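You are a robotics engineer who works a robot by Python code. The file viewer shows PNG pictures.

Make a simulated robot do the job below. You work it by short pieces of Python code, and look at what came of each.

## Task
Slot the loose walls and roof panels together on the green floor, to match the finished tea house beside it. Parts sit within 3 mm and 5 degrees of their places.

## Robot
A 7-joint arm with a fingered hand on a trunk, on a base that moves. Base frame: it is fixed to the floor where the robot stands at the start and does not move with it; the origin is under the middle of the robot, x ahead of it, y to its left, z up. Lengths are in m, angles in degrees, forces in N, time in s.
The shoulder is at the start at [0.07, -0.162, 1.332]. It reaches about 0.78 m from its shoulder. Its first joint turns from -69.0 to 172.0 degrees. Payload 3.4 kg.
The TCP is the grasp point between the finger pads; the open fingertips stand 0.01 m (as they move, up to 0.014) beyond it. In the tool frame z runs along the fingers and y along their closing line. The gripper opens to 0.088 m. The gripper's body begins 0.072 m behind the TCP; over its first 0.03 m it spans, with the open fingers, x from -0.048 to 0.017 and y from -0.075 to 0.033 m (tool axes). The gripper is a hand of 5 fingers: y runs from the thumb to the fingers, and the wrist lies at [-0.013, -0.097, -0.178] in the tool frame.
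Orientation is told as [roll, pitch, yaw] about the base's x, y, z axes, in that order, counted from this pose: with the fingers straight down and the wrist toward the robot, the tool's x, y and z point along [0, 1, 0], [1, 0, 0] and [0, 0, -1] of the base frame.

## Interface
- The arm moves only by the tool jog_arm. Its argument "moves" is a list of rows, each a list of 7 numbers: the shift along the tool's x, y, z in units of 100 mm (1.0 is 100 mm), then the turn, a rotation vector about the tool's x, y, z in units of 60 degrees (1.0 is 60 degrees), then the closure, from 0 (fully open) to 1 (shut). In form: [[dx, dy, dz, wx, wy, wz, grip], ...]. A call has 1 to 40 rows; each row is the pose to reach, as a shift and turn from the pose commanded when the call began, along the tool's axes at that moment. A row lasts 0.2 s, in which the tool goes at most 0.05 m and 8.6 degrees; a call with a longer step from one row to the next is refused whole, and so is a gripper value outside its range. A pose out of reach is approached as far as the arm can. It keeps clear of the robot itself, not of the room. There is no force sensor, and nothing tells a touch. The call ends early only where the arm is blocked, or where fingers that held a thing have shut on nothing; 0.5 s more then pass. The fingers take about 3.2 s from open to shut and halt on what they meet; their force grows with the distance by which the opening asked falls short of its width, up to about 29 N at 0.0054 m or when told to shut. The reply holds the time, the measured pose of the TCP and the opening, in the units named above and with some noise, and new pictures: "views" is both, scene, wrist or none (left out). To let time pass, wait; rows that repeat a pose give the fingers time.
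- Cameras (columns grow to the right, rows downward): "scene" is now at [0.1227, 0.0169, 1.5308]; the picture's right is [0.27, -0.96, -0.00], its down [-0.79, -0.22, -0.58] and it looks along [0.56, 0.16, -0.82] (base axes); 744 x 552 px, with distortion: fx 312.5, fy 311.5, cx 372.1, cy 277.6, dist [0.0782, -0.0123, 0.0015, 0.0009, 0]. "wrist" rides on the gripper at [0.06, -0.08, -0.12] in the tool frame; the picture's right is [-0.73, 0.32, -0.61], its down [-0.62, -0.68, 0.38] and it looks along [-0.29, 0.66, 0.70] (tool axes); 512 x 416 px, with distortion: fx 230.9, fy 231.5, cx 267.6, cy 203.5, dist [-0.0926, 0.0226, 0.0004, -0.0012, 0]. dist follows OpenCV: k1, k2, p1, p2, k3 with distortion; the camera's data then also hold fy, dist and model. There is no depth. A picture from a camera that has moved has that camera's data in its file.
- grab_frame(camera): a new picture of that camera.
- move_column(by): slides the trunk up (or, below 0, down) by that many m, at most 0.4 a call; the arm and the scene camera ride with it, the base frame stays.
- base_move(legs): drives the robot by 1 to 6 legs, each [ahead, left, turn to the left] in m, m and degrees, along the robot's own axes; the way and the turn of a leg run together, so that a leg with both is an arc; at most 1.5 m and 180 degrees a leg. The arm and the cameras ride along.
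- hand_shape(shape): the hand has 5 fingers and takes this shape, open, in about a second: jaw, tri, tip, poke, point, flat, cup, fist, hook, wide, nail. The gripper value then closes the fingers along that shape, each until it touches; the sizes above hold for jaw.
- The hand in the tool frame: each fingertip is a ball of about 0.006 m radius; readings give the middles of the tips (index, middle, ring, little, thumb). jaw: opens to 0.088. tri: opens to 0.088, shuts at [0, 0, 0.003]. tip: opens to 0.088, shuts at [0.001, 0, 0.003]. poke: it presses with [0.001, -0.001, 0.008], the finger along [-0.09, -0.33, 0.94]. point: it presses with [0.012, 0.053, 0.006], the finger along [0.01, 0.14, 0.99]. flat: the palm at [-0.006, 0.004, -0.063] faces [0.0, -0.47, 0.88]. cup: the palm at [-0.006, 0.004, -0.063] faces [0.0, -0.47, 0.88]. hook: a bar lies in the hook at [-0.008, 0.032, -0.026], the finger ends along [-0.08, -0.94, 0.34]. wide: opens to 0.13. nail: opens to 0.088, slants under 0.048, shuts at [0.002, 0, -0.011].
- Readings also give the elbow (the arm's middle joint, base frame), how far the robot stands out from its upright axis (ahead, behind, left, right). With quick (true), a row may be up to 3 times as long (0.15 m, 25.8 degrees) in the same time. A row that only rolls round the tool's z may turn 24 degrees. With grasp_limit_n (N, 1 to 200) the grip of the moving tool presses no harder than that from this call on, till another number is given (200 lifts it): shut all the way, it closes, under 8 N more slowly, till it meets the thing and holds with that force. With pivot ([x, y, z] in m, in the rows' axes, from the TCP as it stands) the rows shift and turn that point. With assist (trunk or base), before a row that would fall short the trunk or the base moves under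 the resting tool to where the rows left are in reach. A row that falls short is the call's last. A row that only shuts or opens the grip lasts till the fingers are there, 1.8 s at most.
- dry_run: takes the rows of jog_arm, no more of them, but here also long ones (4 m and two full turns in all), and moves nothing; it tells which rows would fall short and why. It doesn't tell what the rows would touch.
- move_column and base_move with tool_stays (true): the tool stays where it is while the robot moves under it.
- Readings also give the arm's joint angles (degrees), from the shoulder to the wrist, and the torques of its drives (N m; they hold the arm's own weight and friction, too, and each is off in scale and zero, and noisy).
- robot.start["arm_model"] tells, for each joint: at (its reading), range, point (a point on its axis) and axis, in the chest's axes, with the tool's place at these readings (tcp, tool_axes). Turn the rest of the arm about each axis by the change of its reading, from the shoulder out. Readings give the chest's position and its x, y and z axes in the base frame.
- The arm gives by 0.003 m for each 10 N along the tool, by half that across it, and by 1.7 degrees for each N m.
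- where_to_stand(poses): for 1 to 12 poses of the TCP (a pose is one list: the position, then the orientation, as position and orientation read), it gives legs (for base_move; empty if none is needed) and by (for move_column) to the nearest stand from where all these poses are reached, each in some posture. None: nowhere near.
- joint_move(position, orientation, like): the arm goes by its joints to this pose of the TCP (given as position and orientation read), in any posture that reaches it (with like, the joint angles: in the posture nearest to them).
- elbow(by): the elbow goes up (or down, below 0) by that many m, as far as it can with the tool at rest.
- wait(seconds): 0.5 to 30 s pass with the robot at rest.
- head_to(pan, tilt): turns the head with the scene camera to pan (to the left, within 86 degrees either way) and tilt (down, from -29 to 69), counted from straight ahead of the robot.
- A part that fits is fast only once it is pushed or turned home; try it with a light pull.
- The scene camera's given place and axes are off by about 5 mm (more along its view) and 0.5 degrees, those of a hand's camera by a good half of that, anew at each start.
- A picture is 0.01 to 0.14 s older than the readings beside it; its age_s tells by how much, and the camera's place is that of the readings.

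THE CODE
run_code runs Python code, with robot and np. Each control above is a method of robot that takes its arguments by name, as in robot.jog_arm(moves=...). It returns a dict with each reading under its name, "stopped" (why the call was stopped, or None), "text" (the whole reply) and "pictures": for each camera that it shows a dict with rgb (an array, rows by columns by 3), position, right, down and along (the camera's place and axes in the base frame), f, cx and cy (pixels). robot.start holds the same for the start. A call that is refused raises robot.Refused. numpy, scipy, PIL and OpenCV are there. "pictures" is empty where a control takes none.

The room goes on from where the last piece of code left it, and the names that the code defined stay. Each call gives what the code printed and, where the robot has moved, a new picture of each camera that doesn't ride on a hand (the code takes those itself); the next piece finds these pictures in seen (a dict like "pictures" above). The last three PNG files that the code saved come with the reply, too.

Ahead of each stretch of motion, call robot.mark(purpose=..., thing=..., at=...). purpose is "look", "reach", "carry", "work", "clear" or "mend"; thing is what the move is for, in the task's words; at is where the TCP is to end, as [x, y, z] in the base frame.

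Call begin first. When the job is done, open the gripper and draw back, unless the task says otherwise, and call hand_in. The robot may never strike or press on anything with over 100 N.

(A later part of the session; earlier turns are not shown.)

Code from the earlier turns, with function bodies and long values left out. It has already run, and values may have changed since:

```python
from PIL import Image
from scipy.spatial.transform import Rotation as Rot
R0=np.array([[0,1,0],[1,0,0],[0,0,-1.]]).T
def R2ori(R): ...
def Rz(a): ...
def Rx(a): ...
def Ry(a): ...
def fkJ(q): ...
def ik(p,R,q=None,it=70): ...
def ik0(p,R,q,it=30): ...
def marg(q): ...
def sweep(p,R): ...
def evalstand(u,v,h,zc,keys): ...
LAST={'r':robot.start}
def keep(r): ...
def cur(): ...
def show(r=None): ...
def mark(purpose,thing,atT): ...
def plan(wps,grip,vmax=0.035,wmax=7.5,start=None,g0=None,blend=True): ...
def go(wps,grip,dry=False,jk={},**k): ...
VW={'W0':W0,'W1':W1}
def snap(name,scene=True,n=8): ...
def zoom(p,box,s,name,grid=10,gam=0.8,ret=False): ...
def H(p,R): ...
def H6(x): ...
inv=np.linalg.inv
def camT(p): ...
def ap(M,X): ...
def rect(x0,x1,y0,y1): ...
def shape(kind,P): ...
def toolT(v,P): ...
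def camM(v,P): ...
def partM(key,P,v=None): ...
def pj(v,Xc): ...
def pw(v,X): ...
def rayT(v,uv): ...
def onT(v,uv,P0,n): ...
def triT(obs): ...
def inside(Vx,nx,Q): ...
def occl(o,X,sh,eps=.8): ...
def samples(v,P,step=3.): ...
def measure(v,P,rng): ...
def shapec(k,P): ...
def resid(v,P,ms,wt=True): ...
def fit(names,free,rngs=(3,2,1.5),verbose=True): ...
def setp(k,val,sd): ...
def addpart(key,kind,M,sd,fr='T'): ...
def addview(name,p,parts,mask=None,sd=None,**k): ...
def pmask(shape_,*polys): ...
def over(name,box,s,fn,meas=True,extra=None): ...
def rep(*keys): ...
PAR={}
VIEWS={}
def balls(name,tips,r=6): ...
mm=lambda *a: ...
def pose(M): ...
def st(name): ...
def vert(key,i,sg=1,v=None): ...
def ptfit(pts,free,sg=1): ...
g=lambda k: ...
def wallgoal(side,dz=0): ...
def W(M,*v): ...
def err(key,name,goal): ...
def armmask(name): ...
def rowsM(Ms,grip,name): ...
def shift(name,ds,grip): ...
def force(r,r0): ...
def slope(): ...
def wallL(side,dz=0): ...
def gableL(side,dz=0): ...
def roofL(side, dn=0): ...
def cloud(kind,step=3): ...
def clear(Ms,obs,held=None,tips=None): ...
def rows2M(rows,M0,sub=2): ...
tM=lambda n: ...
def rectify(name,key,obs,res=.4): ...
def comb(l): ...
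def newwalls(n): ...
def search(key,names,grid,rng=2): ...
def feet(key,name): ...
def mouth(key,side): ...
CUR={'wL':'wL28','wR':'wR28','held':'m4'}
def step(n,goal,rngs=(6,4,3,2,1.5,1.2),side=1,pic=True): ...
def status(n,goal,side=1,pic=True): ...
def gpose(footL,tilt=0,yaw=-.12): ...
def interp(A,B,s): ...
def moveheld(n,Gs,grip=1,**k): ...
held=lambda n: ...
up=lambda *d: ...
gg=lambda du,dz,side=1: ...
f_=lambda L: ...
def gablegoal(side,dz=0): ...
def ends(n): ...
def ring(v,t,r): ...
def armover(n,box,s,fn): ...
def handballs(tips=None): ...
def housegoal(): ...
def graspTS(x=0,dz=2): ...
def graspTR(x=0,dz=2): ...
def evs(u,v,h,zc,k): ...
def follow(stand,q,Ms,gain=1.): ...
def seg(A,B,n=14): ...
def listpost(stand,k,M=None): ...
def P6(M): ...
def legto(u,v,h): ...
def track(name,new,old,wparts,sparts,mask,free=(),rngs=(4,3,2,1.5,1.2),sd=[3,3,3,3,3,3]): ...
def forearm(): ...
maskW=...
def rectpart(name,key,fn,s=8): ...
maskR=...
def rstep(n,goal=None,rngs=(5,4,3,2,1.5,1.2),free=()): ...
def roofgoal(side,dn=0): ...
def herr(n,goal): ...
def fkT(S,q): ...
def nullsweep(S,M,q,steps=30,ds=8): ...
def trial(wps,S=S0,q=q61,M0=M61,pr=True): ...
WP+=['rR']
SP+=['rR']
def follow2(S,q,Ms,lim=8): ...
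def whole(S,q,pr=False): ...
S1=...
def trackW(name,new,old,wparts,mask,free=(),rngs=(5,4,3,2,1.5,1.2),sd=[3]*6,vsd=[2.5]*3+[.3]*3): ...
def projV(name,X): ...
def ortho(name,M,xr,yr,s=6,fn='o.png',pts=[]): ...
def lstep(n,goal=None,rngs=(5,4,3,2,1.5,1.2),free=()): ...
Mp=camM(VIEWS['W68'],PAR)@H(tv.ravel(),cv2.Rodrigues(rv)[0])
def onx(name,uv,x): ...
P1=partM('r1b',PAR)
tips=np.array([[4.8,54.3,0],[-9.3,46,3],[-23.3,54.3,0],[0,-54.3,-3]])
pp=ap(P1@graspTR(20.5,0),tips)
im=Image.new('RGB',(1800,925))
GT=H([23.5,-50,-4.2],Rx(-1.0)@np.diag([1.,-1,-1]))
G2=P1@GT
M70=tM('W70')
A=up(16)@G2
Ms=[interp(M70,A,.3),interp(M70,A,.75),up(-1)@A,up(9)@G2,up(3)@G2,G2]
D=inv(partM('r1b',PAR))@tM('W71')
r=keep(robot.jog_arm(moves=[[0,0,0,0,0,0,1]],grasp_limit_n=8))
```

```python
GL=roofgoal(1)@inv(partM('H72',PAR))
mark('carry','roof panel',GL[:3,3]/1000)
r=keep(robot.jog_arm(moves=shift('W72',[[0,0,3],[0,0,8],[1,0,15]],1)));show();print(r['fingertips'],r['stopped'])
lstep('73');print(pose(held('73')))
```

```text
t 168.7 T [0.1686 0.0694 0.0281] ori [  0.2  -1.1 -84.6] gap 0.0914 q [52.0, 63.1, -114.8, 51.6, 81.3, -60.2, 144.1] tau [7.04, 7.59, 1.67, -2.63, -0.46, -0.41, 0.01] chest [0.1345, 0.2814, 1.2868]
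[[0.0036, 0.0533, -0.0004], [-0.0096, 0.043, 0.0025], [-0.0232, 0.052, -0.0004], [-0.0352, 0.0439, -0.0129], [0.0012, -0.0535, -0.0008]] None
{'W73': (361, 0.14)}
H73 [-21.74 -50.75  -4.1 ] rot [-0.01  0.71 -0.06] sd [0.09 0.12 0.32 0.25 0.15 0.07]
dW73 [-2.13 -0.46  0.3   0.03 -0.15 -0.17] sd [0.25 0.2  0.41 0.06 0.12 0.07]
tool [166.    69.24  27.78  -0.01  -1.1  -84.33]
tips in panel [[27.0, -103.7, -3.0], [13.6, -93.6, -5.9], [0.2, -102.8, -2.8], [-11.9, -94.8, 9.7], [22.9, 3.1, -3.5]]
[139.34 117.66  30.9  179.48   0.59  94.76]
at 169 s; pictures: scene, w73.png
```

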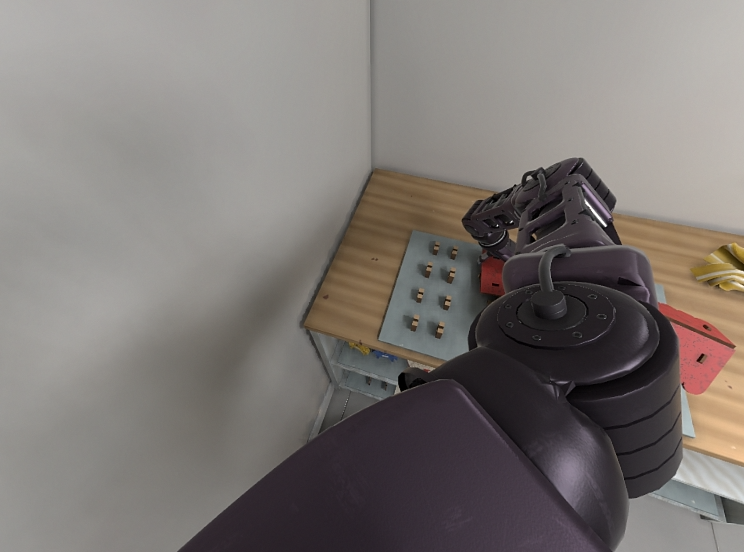

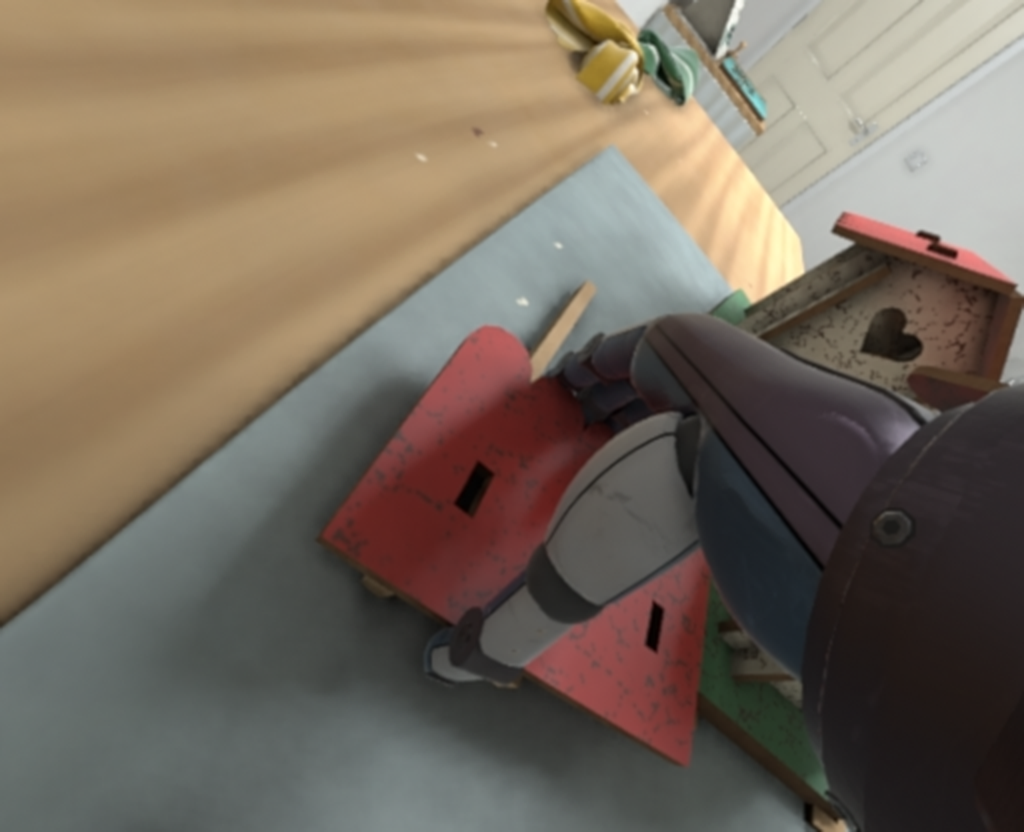

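```python
Hi=inv(partM('H73',PAR));M73=tM('W73');q=np.array(LAST['r']['joint angles'])
L18=roofgoal(1,19)@Hi;L45=roofgoal(1,45)@Hi
print(pose(L18))
for mp_ in ([130,130,160],[120,120,180],[140,110,200]):
    v1=H([172,85,75],Rz(-70)@R0)
    wps=[W(v1,.02),W(H(mp_,Rx(-12)@R0)),W(L45),W(L18,.012)]
    rows=plan(wps,1,start=st('W73'),wmax=7);Ms=rows2M(rows,M73)
    clear(Ms[:-8],['rR','gB50','gF50','wL50'],'H73')
    o=follow2(S1,q,Ms+seg(L18,roofgoal(1,3)@Hi,3));print(len(rows),round(min(a[0] for a in o)),round(min(abs(a[2][5]) for a in o)),o[-1][2].round())
    print(robot.dry_run(moves=rows+rowsM([roofgoal(1,0)@Hi],1,'W73'))['text'][:200])
```

```text
[-36.1   54.82 157.64  -0.02  34.59  91.41]
{'rR': (34, 'held', 35), 'gB50': (25, 'held', 16), 'gF50': (37, 'held', 52), 'wL50': (18, 'held', 18)}
30 16 31 [  43.  109. -104.  120.   67.  -31.  -15.]
every row is in reach
fingertips at the last pose, as now bent (base frame): [[0.57, 0.276, 0.877], [0.587, 0.27, 0.88], [0.597, 0.282, 0.878], [0.609, 0.286, 0.893], [0.595, 0.192, 0.939]]
{'rR': (35, 'held', 24), 'gB50': (20, 'held', 15), 'gF50': (38, 'held', 52), 'wL50': (14, 'held', 17)}
30 15 30 [  40.  109. -102.  120.   67.  -30.  -14.]
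every row is in reach
fingertips at the last pose, as now bent (base frame): [[0.57, 0.276, 0.877], [0.587, 0.27, 0.88], [0.597, 0.282, 0.878], [0.609, 0.286, 0.893], [0.595, 0.192, 0.939]]
{'rR': (37, 'held', 21), 'gB50': (28, 'held', 14), 'gF50': (39, 'held', 52), 'wL50': (21, 'held', 15)}
30 15 31 [  43.  109. -104.  120.   67.  -31.  -15.]
every row is in reach
fingertips at the last pose, as now bent (base frame): [[0.57, 0.276, 0.877], [0.587, 0.27, 0.88], [0.597, 0.282, 0.878], [0.609, 0.286, 0.893], [0.595, 0.192, 0.939]]
at 169 s; pictures: scene
```

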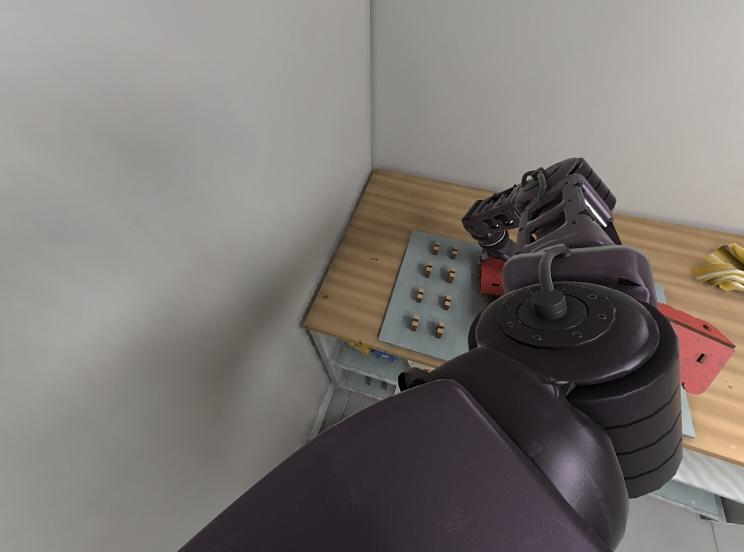

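```python
def goalL(d,tilt=4.5,dx=0,dy=0): return roofgoal(1,d)@up(dx,dy-g('rs'),0)@H([0,0,0],Rx(tilt))@up(0,g('rs'),0)
L18=goalL(19)@Hi;L45=goalL(45)@Hi
wps=[W(H([175,88,78],Rz(-72)@R0),.02),W(H([145,130,185],Rx(-12)@R0)),W(L45),W(L18,.012)]
rows=plan(wps,1,start=st('W73'),wmax=7);Ms=rows2M(rows,M73)
clear(Ms[:-8],['rR','gB50','gF50','wL50'],'H73')
o=follow2(S1,q,Ms+seg(L18,goalL(3)@Hi,3));print(len(rows),round(min(a[0] for a in o)),o[-1][2].round())
d=robot.dry_run(moves=rows+rowsM([goalL(3)@Hi],1,'W73'))['text'];assert d.startswith('every'),d
r=keep(robot.jog_arm(moves=rows));show();print(r['stopped'],r['fingertips'])
lstep('74',goalL(0),rngs=(7,5,4,3,2,1.5,1.2))
over('W74',(100,100,420,416),3,'o1.png',meas=False)
```

```text
{'rR': (43, 'f4', 52), 'gB50': (34, 'held', 15), 'gF50': (39, 'held', 52), 'wL50': (29, 'held', 17)}
30 15 [  51.  108. -108.  121.   65.  -39.  -12.]
t 175.7 T [-0.0332  0.0546  0.1578] ori [ 0.2 38.8 90.9] gap 0.0891 q [53.9, 108.6, -106.4, 123.9, 66.0, -44.4, -11.5] tau [0.69, 5.67, 2.91, -0.45, -0.24, -0.01, -0.01] chest [0.1352, 0.2806, 1.2865]
None [[0.006, 0.0533, 0.0013], [-0.0088, 0.0438, 0.0031], [-0.023, 0.0502, -0.0005], [-0.0352, 0.0439, -0.0129], [0.0003, -0.055, -0.0013]]
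{'W74': (579, 0.15)}
H74 [-22.45 -50.51  -1.96] rot [-0.92 -0.49 -0.5 ] sd [0.12 0.15 0.32 0.23 0.15 0.09]
dW74 [-0.84  2.27 -0.09  0.04 -0.05 -0.04] sd [0.12 0.05 0.2  0.03 0.04 0.03]
tool [-33.84  58.45 154.93   0.27  38.95  91.13]
tips in panel [[29.2, -103.6, -4.0], [14.3, -94.2, -5.8], [0.2, -100.7, -2.2], [-12.1, -94.6, 10.3], [22.7, 4.7, -0.6]]
holes err (along ridge, up slope, normal) [[-2.65, -3.67, 18.67], [-2.65, -3.3, 18.54]] rot [-1.06  0.08  0.25]
at 176 s; pictures: scene, w74.png, o1.png
```

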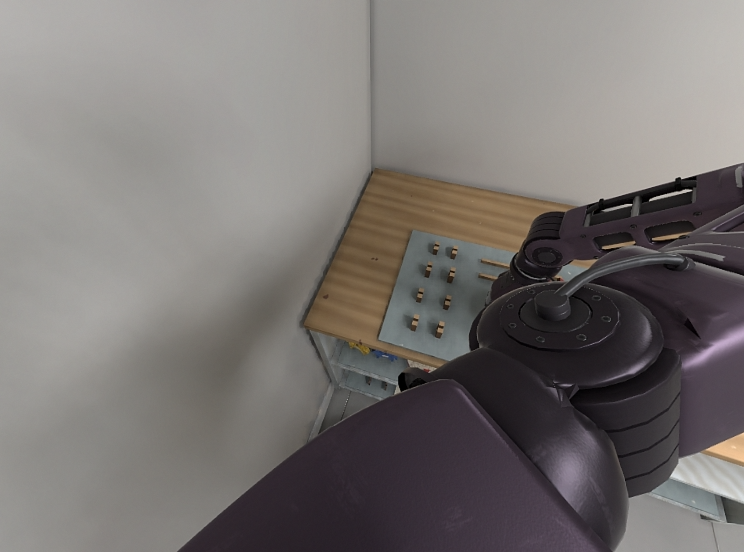

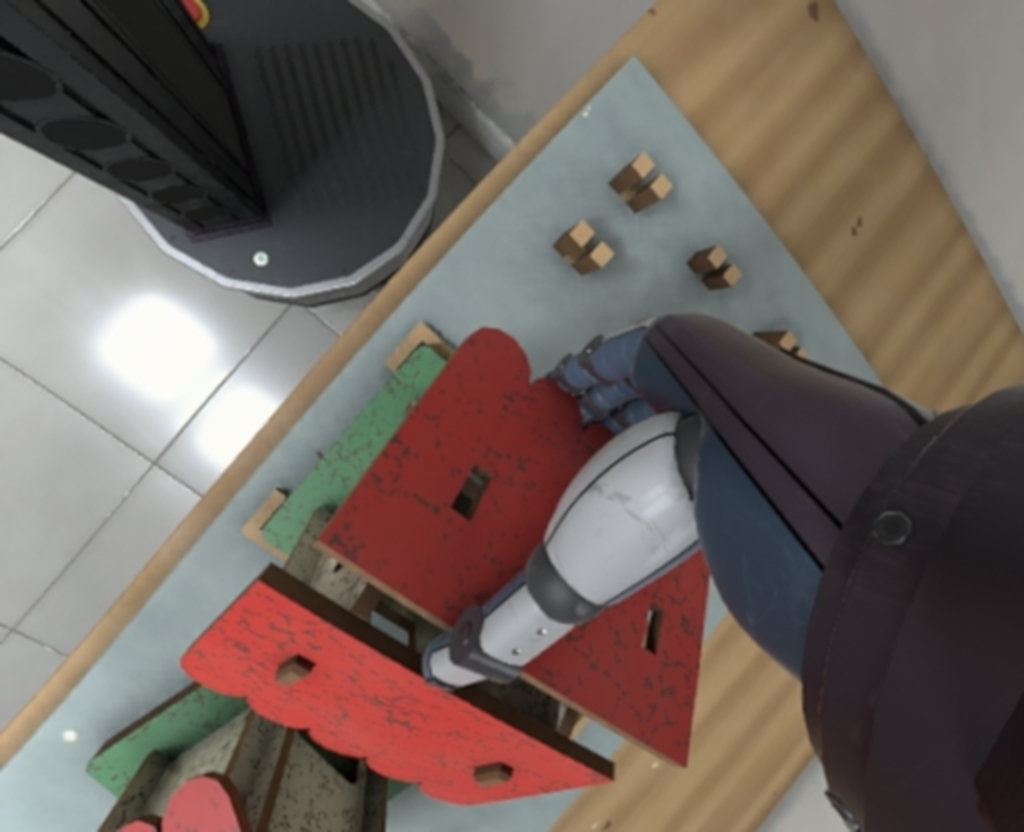

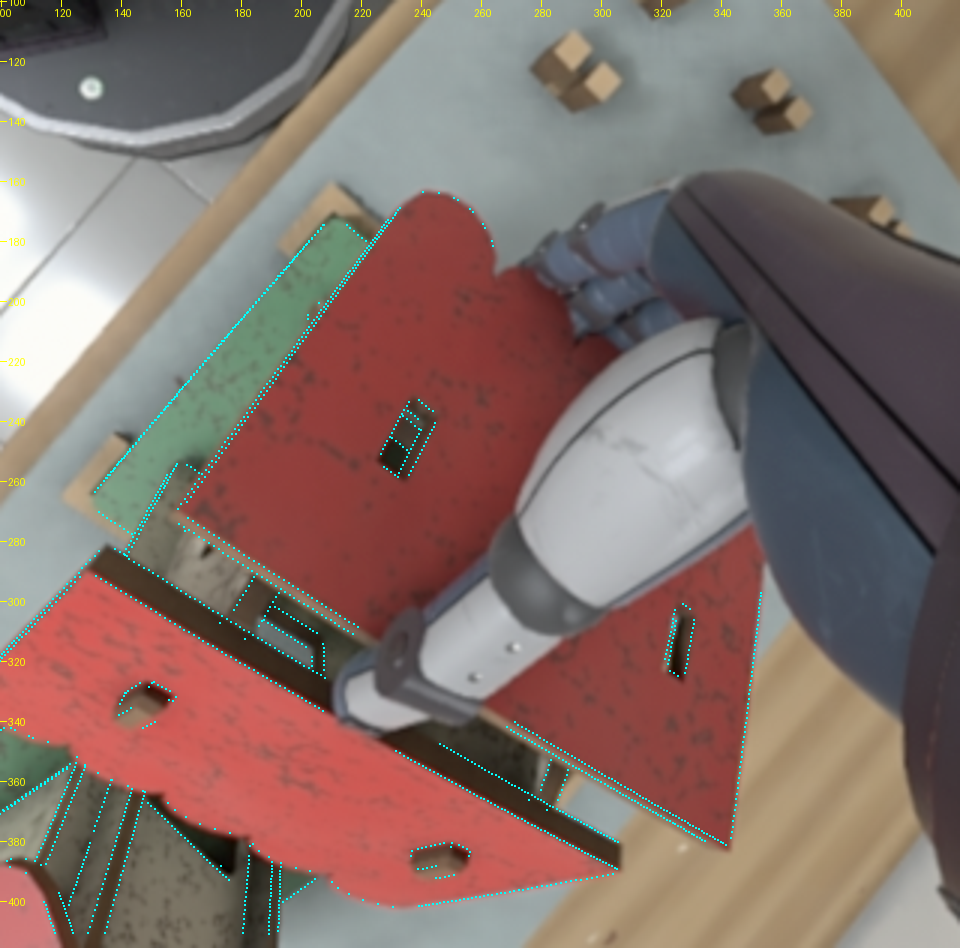

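```python
gl=lambda d,dx=0,dy=0:goalL(d,3.5,dx,dy)
r=moveheld('74',[gl(17,-1.3,-1.7),gl(14,0,0),gl(11.8)])
lstep('75',gl(0))
over('W75',(190,210,350,350),6,'o1.png',meas=False)
```

```text
t 176.7 T [-0.0363  0.0475  0.1541] ori [ 0.2 38.8 90.9] gap 0.0891 q [53.3, 109.2, -107.5, 123.6, 65.2, -42.8, -11.7] tau [-0.44, 5.81, 2.6, -0.28, -0.2, 0.13, 0.01] chest [0.1352, 0.2806, 1.2865]
F [-0.4  0.1 -2.3] [[0.006, 0.0533, 0.0013], [-0.0088, 0.0438, 0.0031], [-0.023, 0.0502, -0.0005], [-0.0352, 0.0439, -0.0129], [0.0003, -0.055, -0.0013]]
{'W75': (559, 0.14)}
H75 [-22.38 -50.64  -2.07] rot [0.06 0.1  0.06] sd [0.11 0.15 0.3  0.22 0.14 0.1 ]
dW75 [-0.1   2.41 -1.33 -0.04 -0.17 -0.22] sd [0.12 0.05 0.22 0.03 0.04 0.03]
tool [-36.21  51.29 152.46   0.25  38.95  91.14]
tips in panel [[29.2, -103.7, -4.1], [14.3, -94.3, -5.8], [0.2, -100.8, -2.2], [-12.0, -94.7, 10.3], [22.6, 4.6, -0.8]]
holes err (along ridge, up slope, normal) [[-0.19, 0.26, 12.24], [-0.19, 0.55, 12.24]] rot [-0.   0.   0.2]
at 177 s; pictures: scene, w75.png, o1.png
```

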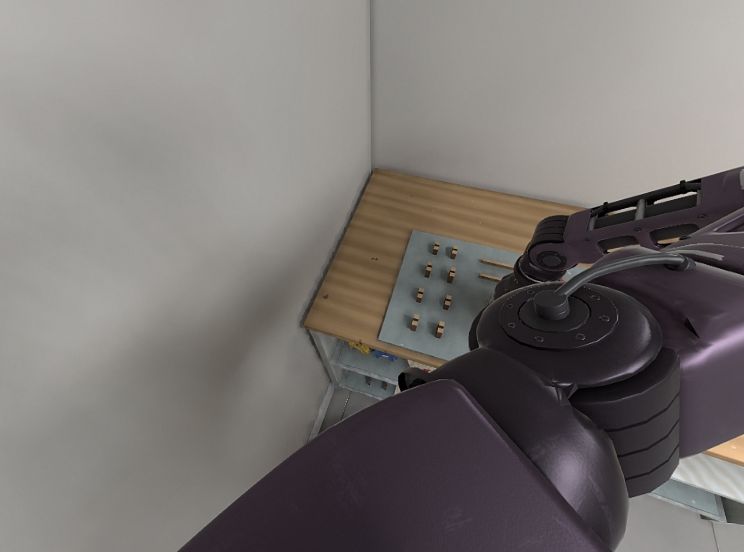

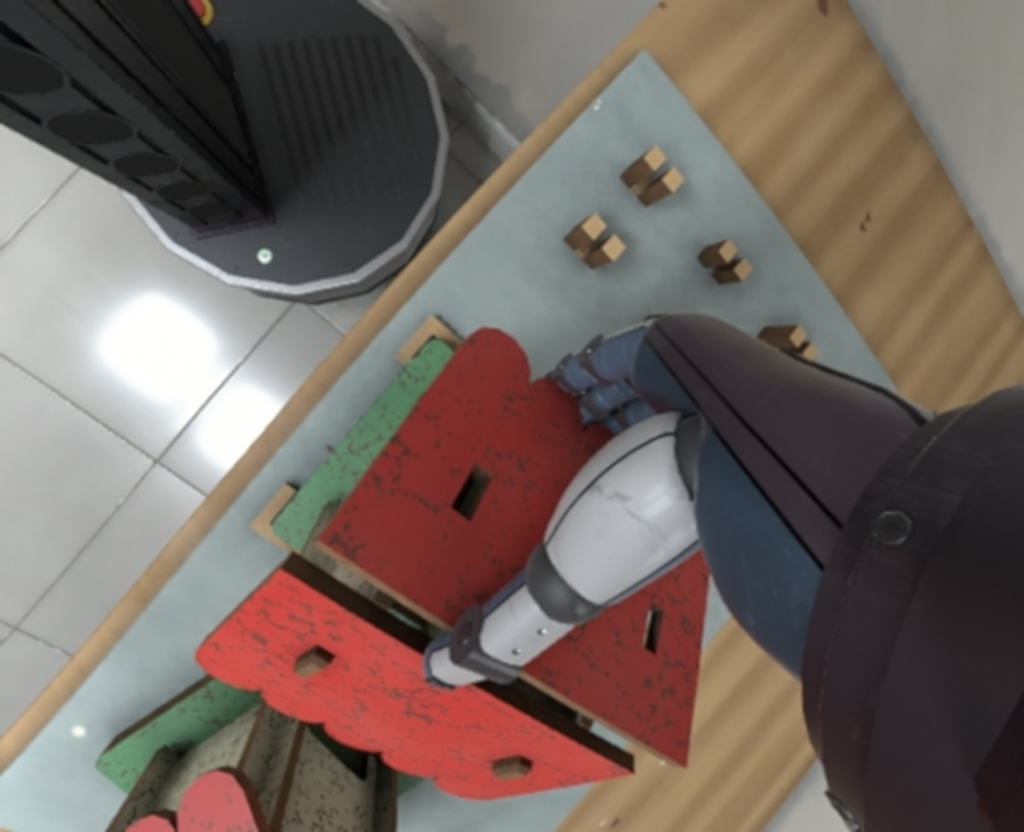

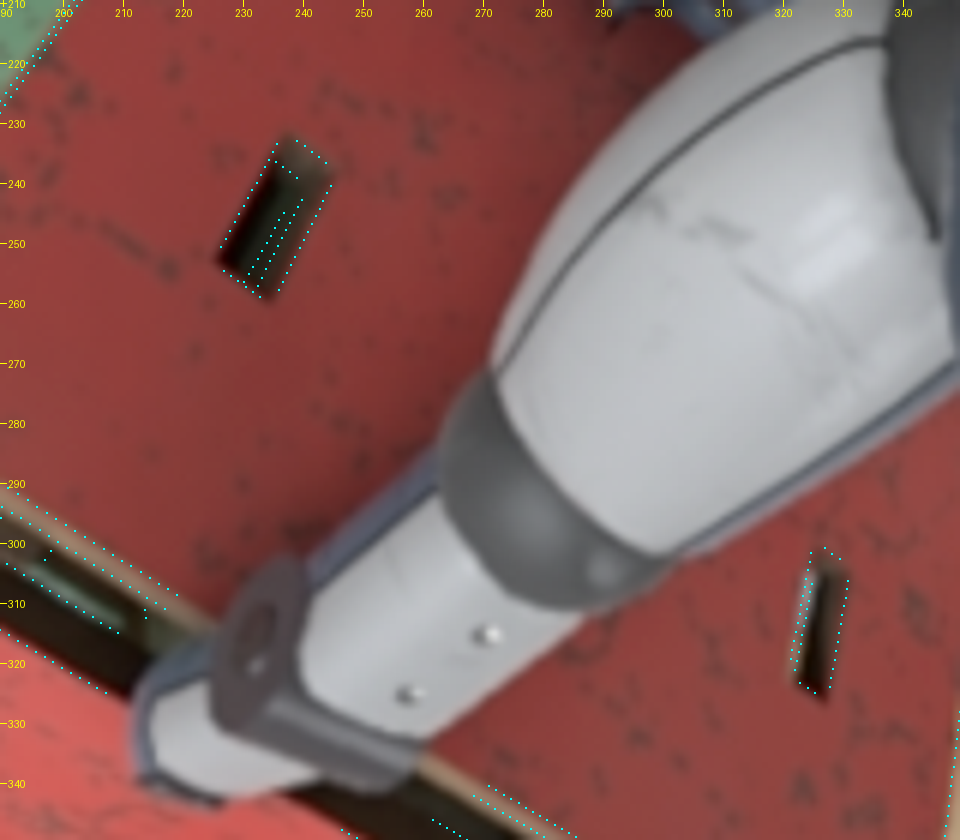

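```python
r=moveheld('75',[gl(d,0,-.1) for d in (11,9.5,8,6.5,5)])
lstep('76',gl(0),free=['rR'])
print('thumb',ap(inv(roofgoal(1))@tM('W76'),np.array(r['fingertips'][4])*1000).round(1))
over('W76',(190,210,350,350),6,'o1.png',meas=False)
```

```text
t 178.0 T [-0.0345  0.0443  0.1489] ori [-0.5 39.3 90.6] gap 0.0904 q [53.1, 108.8, -108.7, 123.1, 63.2, -41.7, -10.4] tau [-0.78, 6.12, 2.61, -0.5, -0.19, 0.07, -0.04] chest [0.1352, 0.2807, 1.2865]
F [ 0.2 -0.4  0.1] [[0.0059, 0.0519, 0.001], [-0.01, 0.0428, 0.0035], [-0.023, 0.0502, -0.0005], [-0.0352, 0.0439, -0.0129], [0.0003, -0.055, -0.0013]]
{'W76': (563, 0.12)}
H76 [-22.49 -50.7   -2.65] rot [ 0.29 -0.91 -0.08] sd [0.12 0.15 0.32 0.23 0.16 0.1 ]
rR [-14.06  -0.9  174.36] rot [ 0.    0.45 -0.74] sd [0.25 0.34 0.45 0.09 0.17 0.1 ]
dW76 [ 0.35  2.18 -0.74 -0.16 -0.01 -0.  ] sd [0.21 0.18 0.37 0.05 0.06 0.07]
tool [-35.66  46.49 147.43  -0.53  39.14  90.65]
tips in panel [[29.1, -102.4, -3.4], [13.2, -93.4, -6.1], [0.2, -100.9, -2.3], [-12.2, -94.7, 10.0], [22.8, 4.5, -1.0]]
holes err (along ridge, up slope, normal) [[-0.69, 1.31, 6.98], [-0.72, 1.19, 4.94]] rot [ 0.47  1.39 -0.09]
thumb [22.2  5.3  7.2]
at 178 s; pictures: scene, w76.png, o1.png
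```

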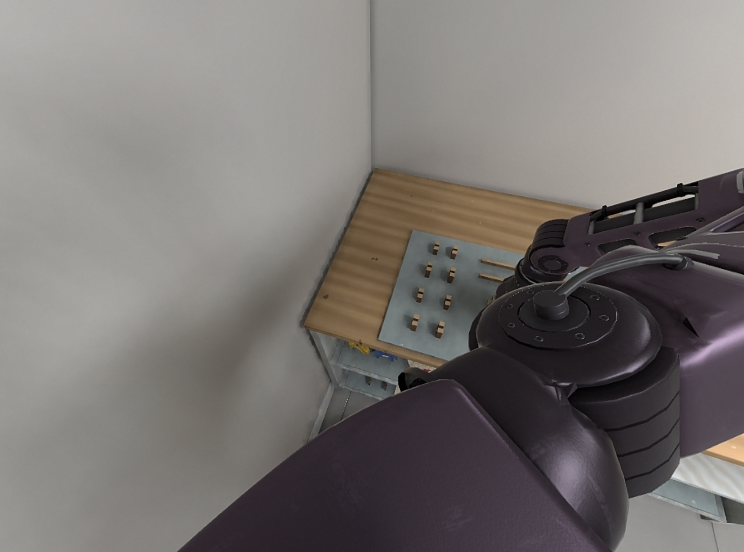

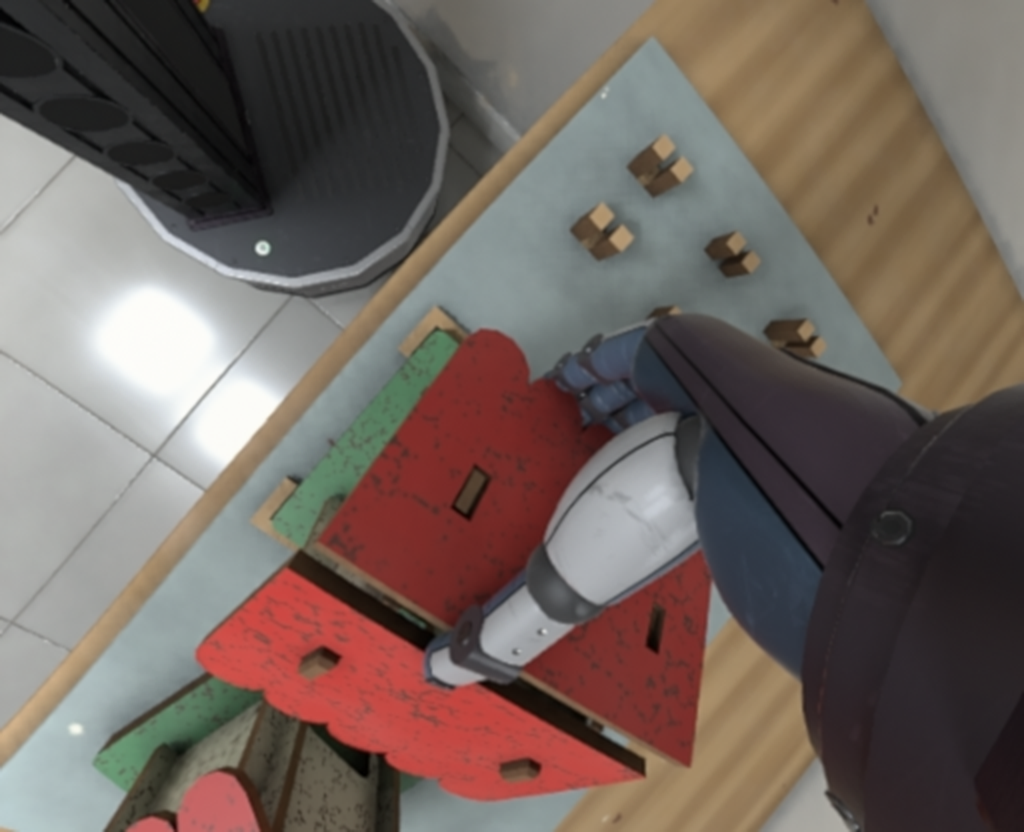

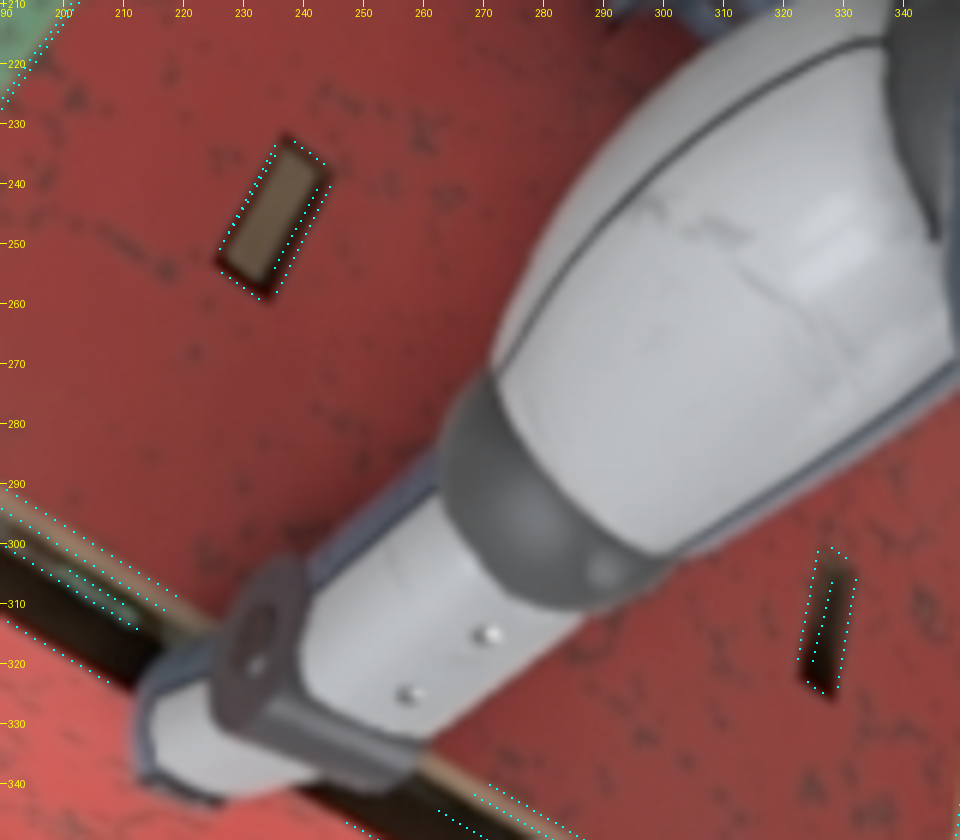

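```python
Hn=interp(partM('H75',PAR),partM('H76',PAR),.5)
Gs=[gl(4.8,-.2,.4),gl(3.8,0,0),gl(2.8,0,-.1)]
mark('work','roof panel',(Gs[-1]@inv(Hn))[:3,3]/1000)
r=keep(robot.jog_arm(moves=rowsM([G@inv(Hn) for G in Gs],1,'W76')));show();print('F',force(r,VW['W76']['rd']))
lstep('77',gl(0),free=['rR'])
print('thumb',ap(inv(roofgoal(1))@tM('W77'),np.array(r['fingertips'][4])*1000).round(1))
over('W77',(190,210,350,350),6,'o1.png',meas=False)
```

```text
t 178.9 T [-0.0355  0.0439  0.1474] ori [ 0.7 38.9 90.6] gap 0.0903 q [52.7, 108.5, -108.7, 122.0, 65.5, -40.8, -11.9] tau [-0.76, 6.0, 2.71, -0.76, -0.1, 0.03, -0.09] chest [0.1349, 0.281, 1.2865]
F [ 0.1 -0.1  0.2]
{'W77': (529, 0.12)}
H77 [-22.46 -50.84  -2.37] rot [-0.05  0.46  0.08] sd [0.12 0.16 0.35 0.24 0.18 0.1 ]
rR [-14.29  -0.87 174.37] rot [-0.08  0.44 -0.6 ] sd [0.26 0.33 0.44 0.09 0.18 0.1 ]
dW77 [-0.33  2.35  0.11 -0.13 -0.07  0.04] sd [0.21 0.2  0.35 0.05 0.06 0.06]
tool [-36.34  45.81 145.44   0.64  38.7   90.67]
tips in panel [[29.2, -102.5, -3.4], [13.3, -93.5, -6.0], [0.3, -101.0, -2.1], [-12.0, -94.9, 10.3], [22.6, 3.9, -0.4]]
holes err (along ridge, up slope, normal) [[-0.01, 0.79, 3.0], [-0.01, 0.56, 3.33]] rot [-0.02 -0.23 -0.16]
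thumb [22.7  4.3  5.2]
at 179 s; pictures: scene, w77.png, o1.png
```

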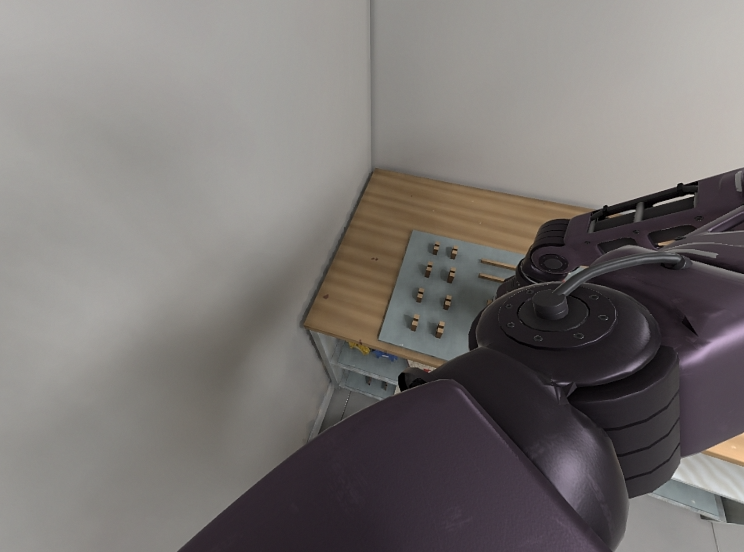

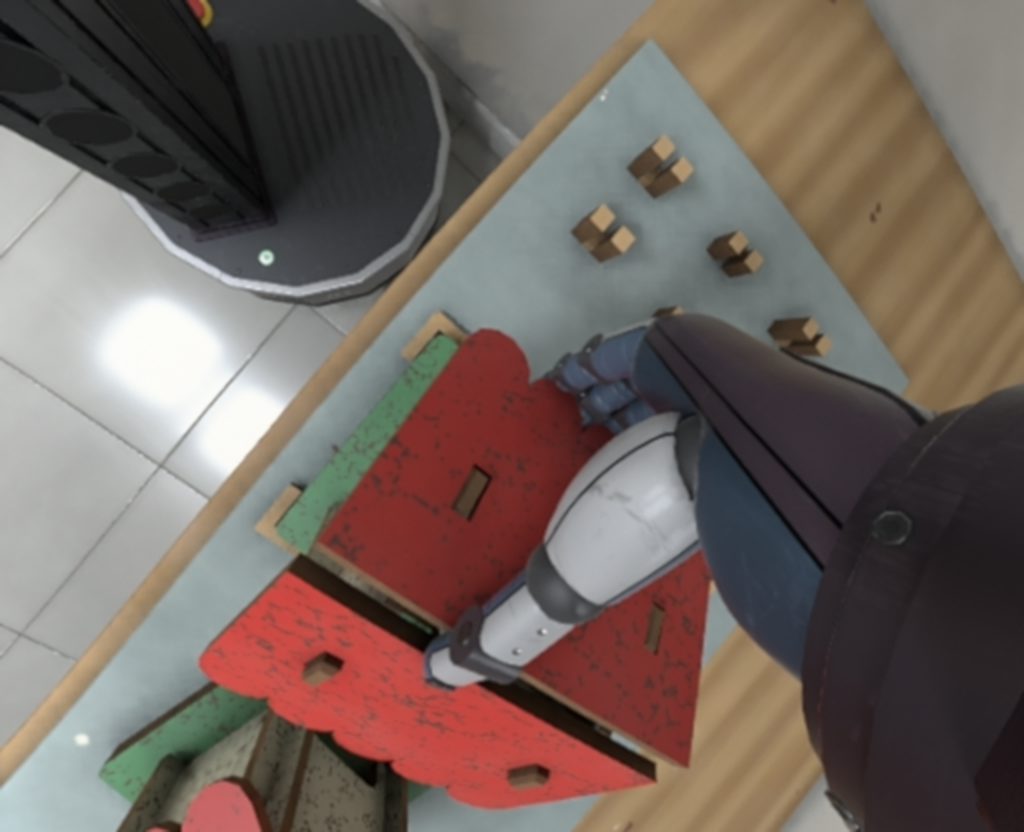

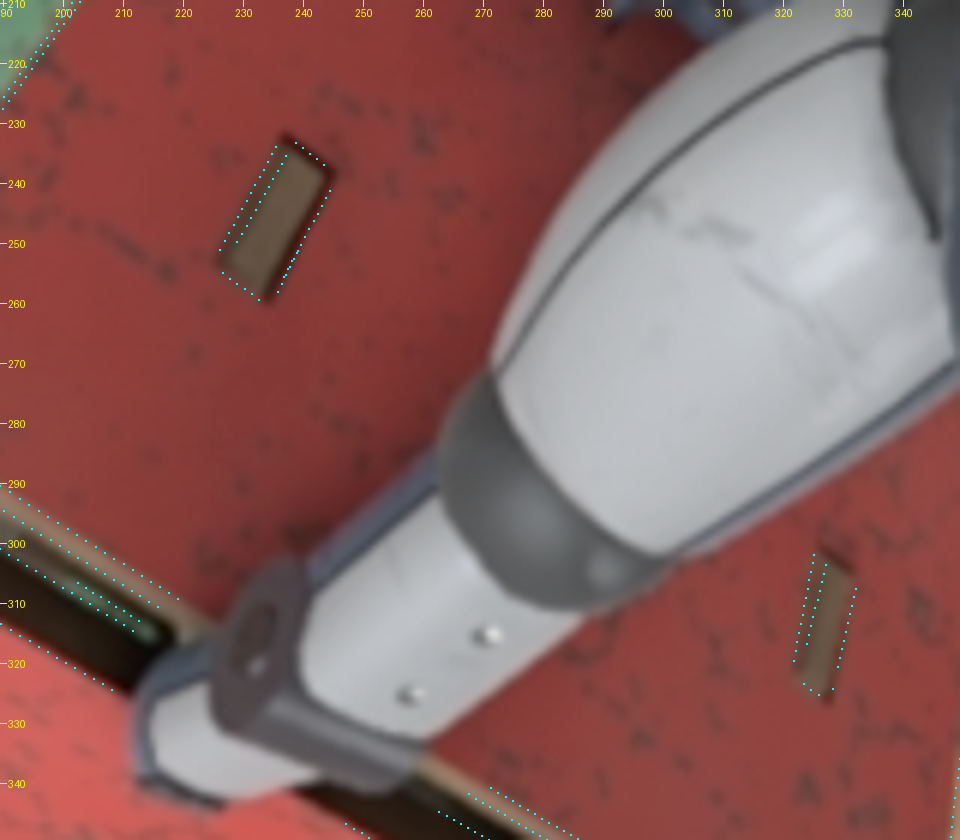

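```python
mark('clear','roof panel',tM('W77')[:3,3]/1000)
r=keep(robot.jog_arm(moves=[[0,0,0,0,0,0,.14]]));show();print(r['fingertips'],r['stopped'])
addpart('rL','roof',goalL(1,1),[3]*6)
snap('78');trackW('78',None,None,f_(WP)+['rL'],maskW,free=['rL','rR'],rngs=(7,5,4,3,2,1.5,1.2))
def rerr(k,side):
    D=inv(roofgoal(side))@partM(k,PAR);hs=np.array([[s*g('ws')/2,-g('rs'),-g('Rt')/2] for s in(-1,1)])
    print(k,(ap(D,hs)-hs).round(2).tolist(),'rot',Rot.from_matrix(D[:3,:3]).as_rotvec(degrees=True).round(2))
rerr('rL',1);rerr('rR',-1)
over('W78',(90,150,370,416),3.5,'o1.png',meas=False)
```

```text
t 180.1 T [-0.036   0.043   0.1463] ori [ 0.7 38.8 90.6] gap 0.1105 q [52.7, 108.6, -108.8, 122.0, 65.5, -40.5, -12.0] tau [-0.08, 6.77, 2.77, -0.24, -0.11, 0.12, -0.03] chest [0.1351, 0.2806, 1.2865]
[[0.0061, 0.0617, -0.0045], [-0.0103, 0.0607, -0.0044], [-0.0227, 0.0613, -0.007], [-0.0359, 0.0586, -0.0247], [0.0005, -0.0617, -0.0058]] None
{'W78': (502, 0.1)}
rL [-13.15   4.7  173.91] rot [ 1.47  0.13 -0.06] sd [0.26 0.32 0.47 0.31 0.23 0.15]
rR [-14.34  -0.55 174.65] rot [-0.11  0.45 -0.6 ] sd [0.25 0.32 0.43 0.09 0.17 0.1 ]
dW78 [-0.11  1.   -1.38 -0.18 -0.05  0.02] sd [0.21 0.2  0.33 0.05 0.06 0.06]
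tool [-36.19  45.35 145.31   0.59  38.56  90.66]
rL [[-0.13, -0.0, -0.3], [-0.13, 0.02, -0.09]] rot [-0.47 -0.14  0.02]
rR [[0.03, 0.02, 0.87], [0.03, -0.77, 0.66]] rot [-0.03  0.14 -0.54]
Traceback (most recent call last):
  File "code112", line 9, in <module>
    over('W78',(90,150,370,416),3.5,'o1.png',meas=False)
    ~~~~^^^^^^^^^^^^^^^^^^^^^^^^^^^^^^^^^^^^^^^^^^^^^^^^
  File "code10", line 6, in zoom
    im=Image.fromarray(a).crop(box).resize(((x1-x0)*s,(y1-y0)*s),Image.BICUBIC);d=ImageDraw.Draw(im)
TypeError: 'float' object cannot be interpreted as an integer
at 180 s; pictures: scene, w78.png
```

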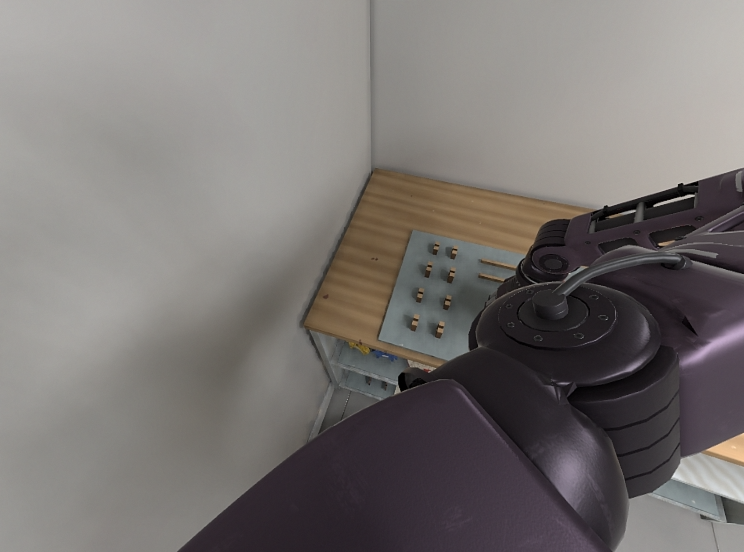

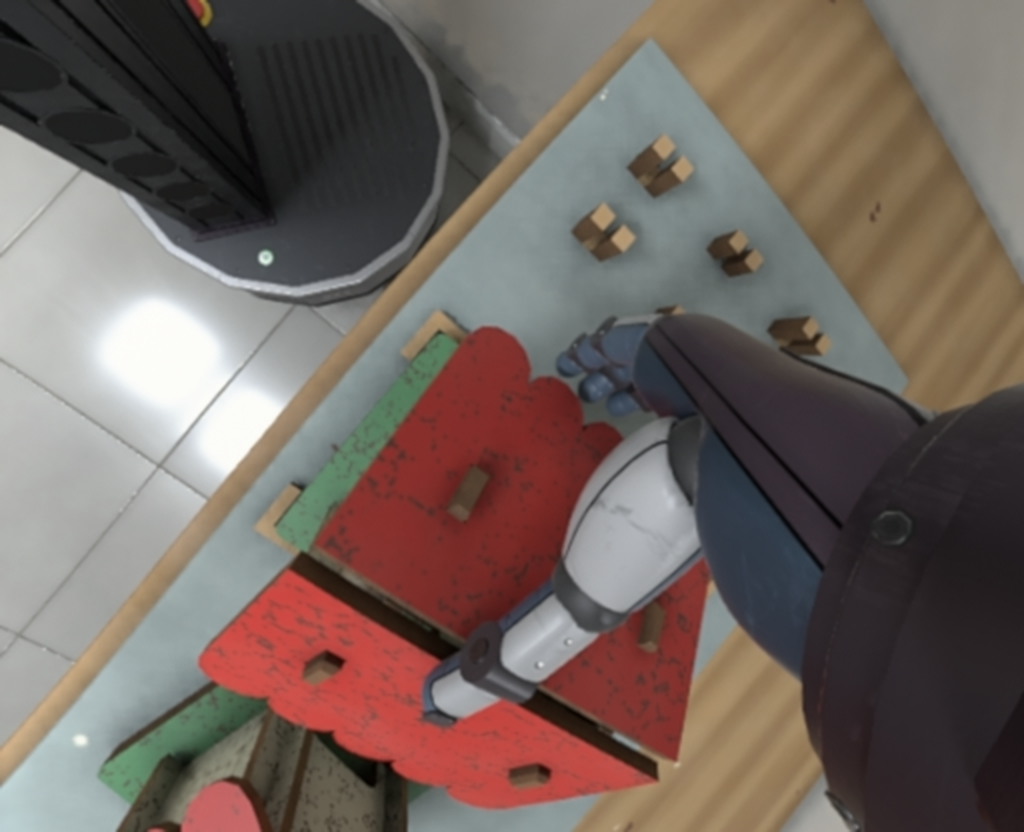

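```python
WP+=['rL'];SP+=['rL']
M78=tM('W78');q=np.array(LAST['r']['joint angles']);nL=partM('rL',PAR)[:3,2]
for p_,tl in [((-65,190,230),7),((-55,200,220),7),((-50,180,235),0),((-50,210,200),12),((-40,190,240),5)]:
    E=H(p_,Rx(-tl)@M78[:3,:3])
    rows=plan([W(up(*(nL*22))@M78,.012),W(E)],0,g0=.14,start=st('W78'));Ms=rows2M(rows,M78)
    o=follow2(S1,q,Ms);C=E@inv(M78)@camM(VIEWS['W78'],PAR);c=ap(inv(C),[-14,2,90])
    print(p_,tl,len(rows),round(min(a[0] for a in o)),o[-1][2].round(),'cam',C[:3,3].round(),'px',(c[:2]/c[2]*231+[268,203]).round(),robot.dry_run(moves=rows)['text'][:60].split('\n')[0])
clear(Ms,['rL','rR'])
```

```text
(-65, 190, 230) 7 8 1 [ 33.  91. -58. 135.  74. -80.  11.] cam [-124.  219.  373.] px [182. 331.] every row is in reach
(-55, 200, 220) 7 8 1 [ 68.  88. -94. 131.  74. -80.  10.] cam [-114.  229.  363.] px [169. 338.] every row is in reach
(-50, 180, 235) 0 7 10 [ 62.  99. -87. 134.  76. -71.   3.] cam [-109.  191.  381.] px [166. 339.] every row is in reach
(-50, 210, 200) 12 8 3 [  94.   79. -126.  125.   75.  -77.   14.] cam [-109.  251.  340.] px [166. 338.] every row is in reach
(-40, 190, 240) 5 8 3 [ 37.  94. -60. 131.  78. -78.   5.] cam [-99. 214. 384.] px [164. 323.] every row is in reach
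{'rL': (6, 'f0', 0), 'rR': (6, 'f4', 0)}
at 180 s; pictures: scene
```

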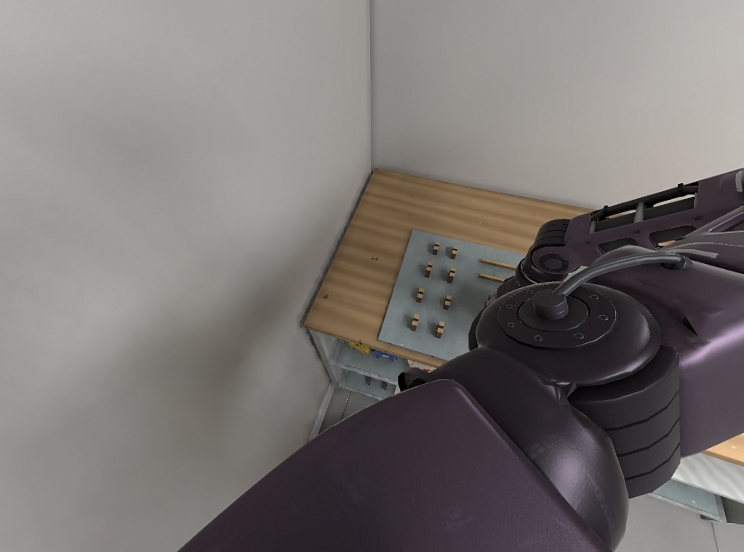

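```python
E=H((-50,185,230),M78[:3,:3])
rows=plan([W(up(*(nL*22))@M78,.012),W(E)],0,g0=.14,start=st('W78'))
mark('clear','tea house',E[:3,3]/1000)
r=keep(robot.jog_arm(moves=rows));show();print(r['stopped'])
snap('79');trackW('79',None,None,f_(WP),maskW,free=['rL','rR'])
rerr('rL',1);rerr('rR',-1)
over('W79',(60,250,270,416),5,'o1.png',meas=False)
```

```text
t 182.0 T [-0.0495  0.1828  0.2299] ori [ 0.7 38.9 90.6] gap 0.1298 q [62.9, 96.9, -88.3, 134.7, 74.5, -71.8, 5.3] tau [3.4, 3.63, 4.13, 0.18, -0.05, 0.04, 0.01] chest [0.1343, 0.2814, 1.2868]
None
{'W79': (252, 0.12)}
rL [-13.77   5.73 174.88] rot [ 0.13  1.21 -1.2 ] sd [0.54 0.82 1.24 1.05 0.37 0.32]
rR [-14.39   0.24 174.28] rot [-0.25  0.39 -0.55] sd [0.7  1.45 1.45 0.22 0.55 0.56]
dW79 [ 0.01  1.92  0.77 -0.15 -0.15  0.02] sd [0.76 1.09 1.12 0.2  0.17 0.14]
tool [-50.75 184.44 227.53   0.56  38.71  90.65]
rL [[0.4, -0.0, -0.85], [0.37, -0.42, 1.6]] rot [ 0.87 -1.68 -0.28]
rR [[0.04, 0.38, 0.18], [0.03, -0.29, 0.01]] rot [-0.16  0.11 -0.46]
at 182 s; pictures: scene, w79.png, o1.png
```

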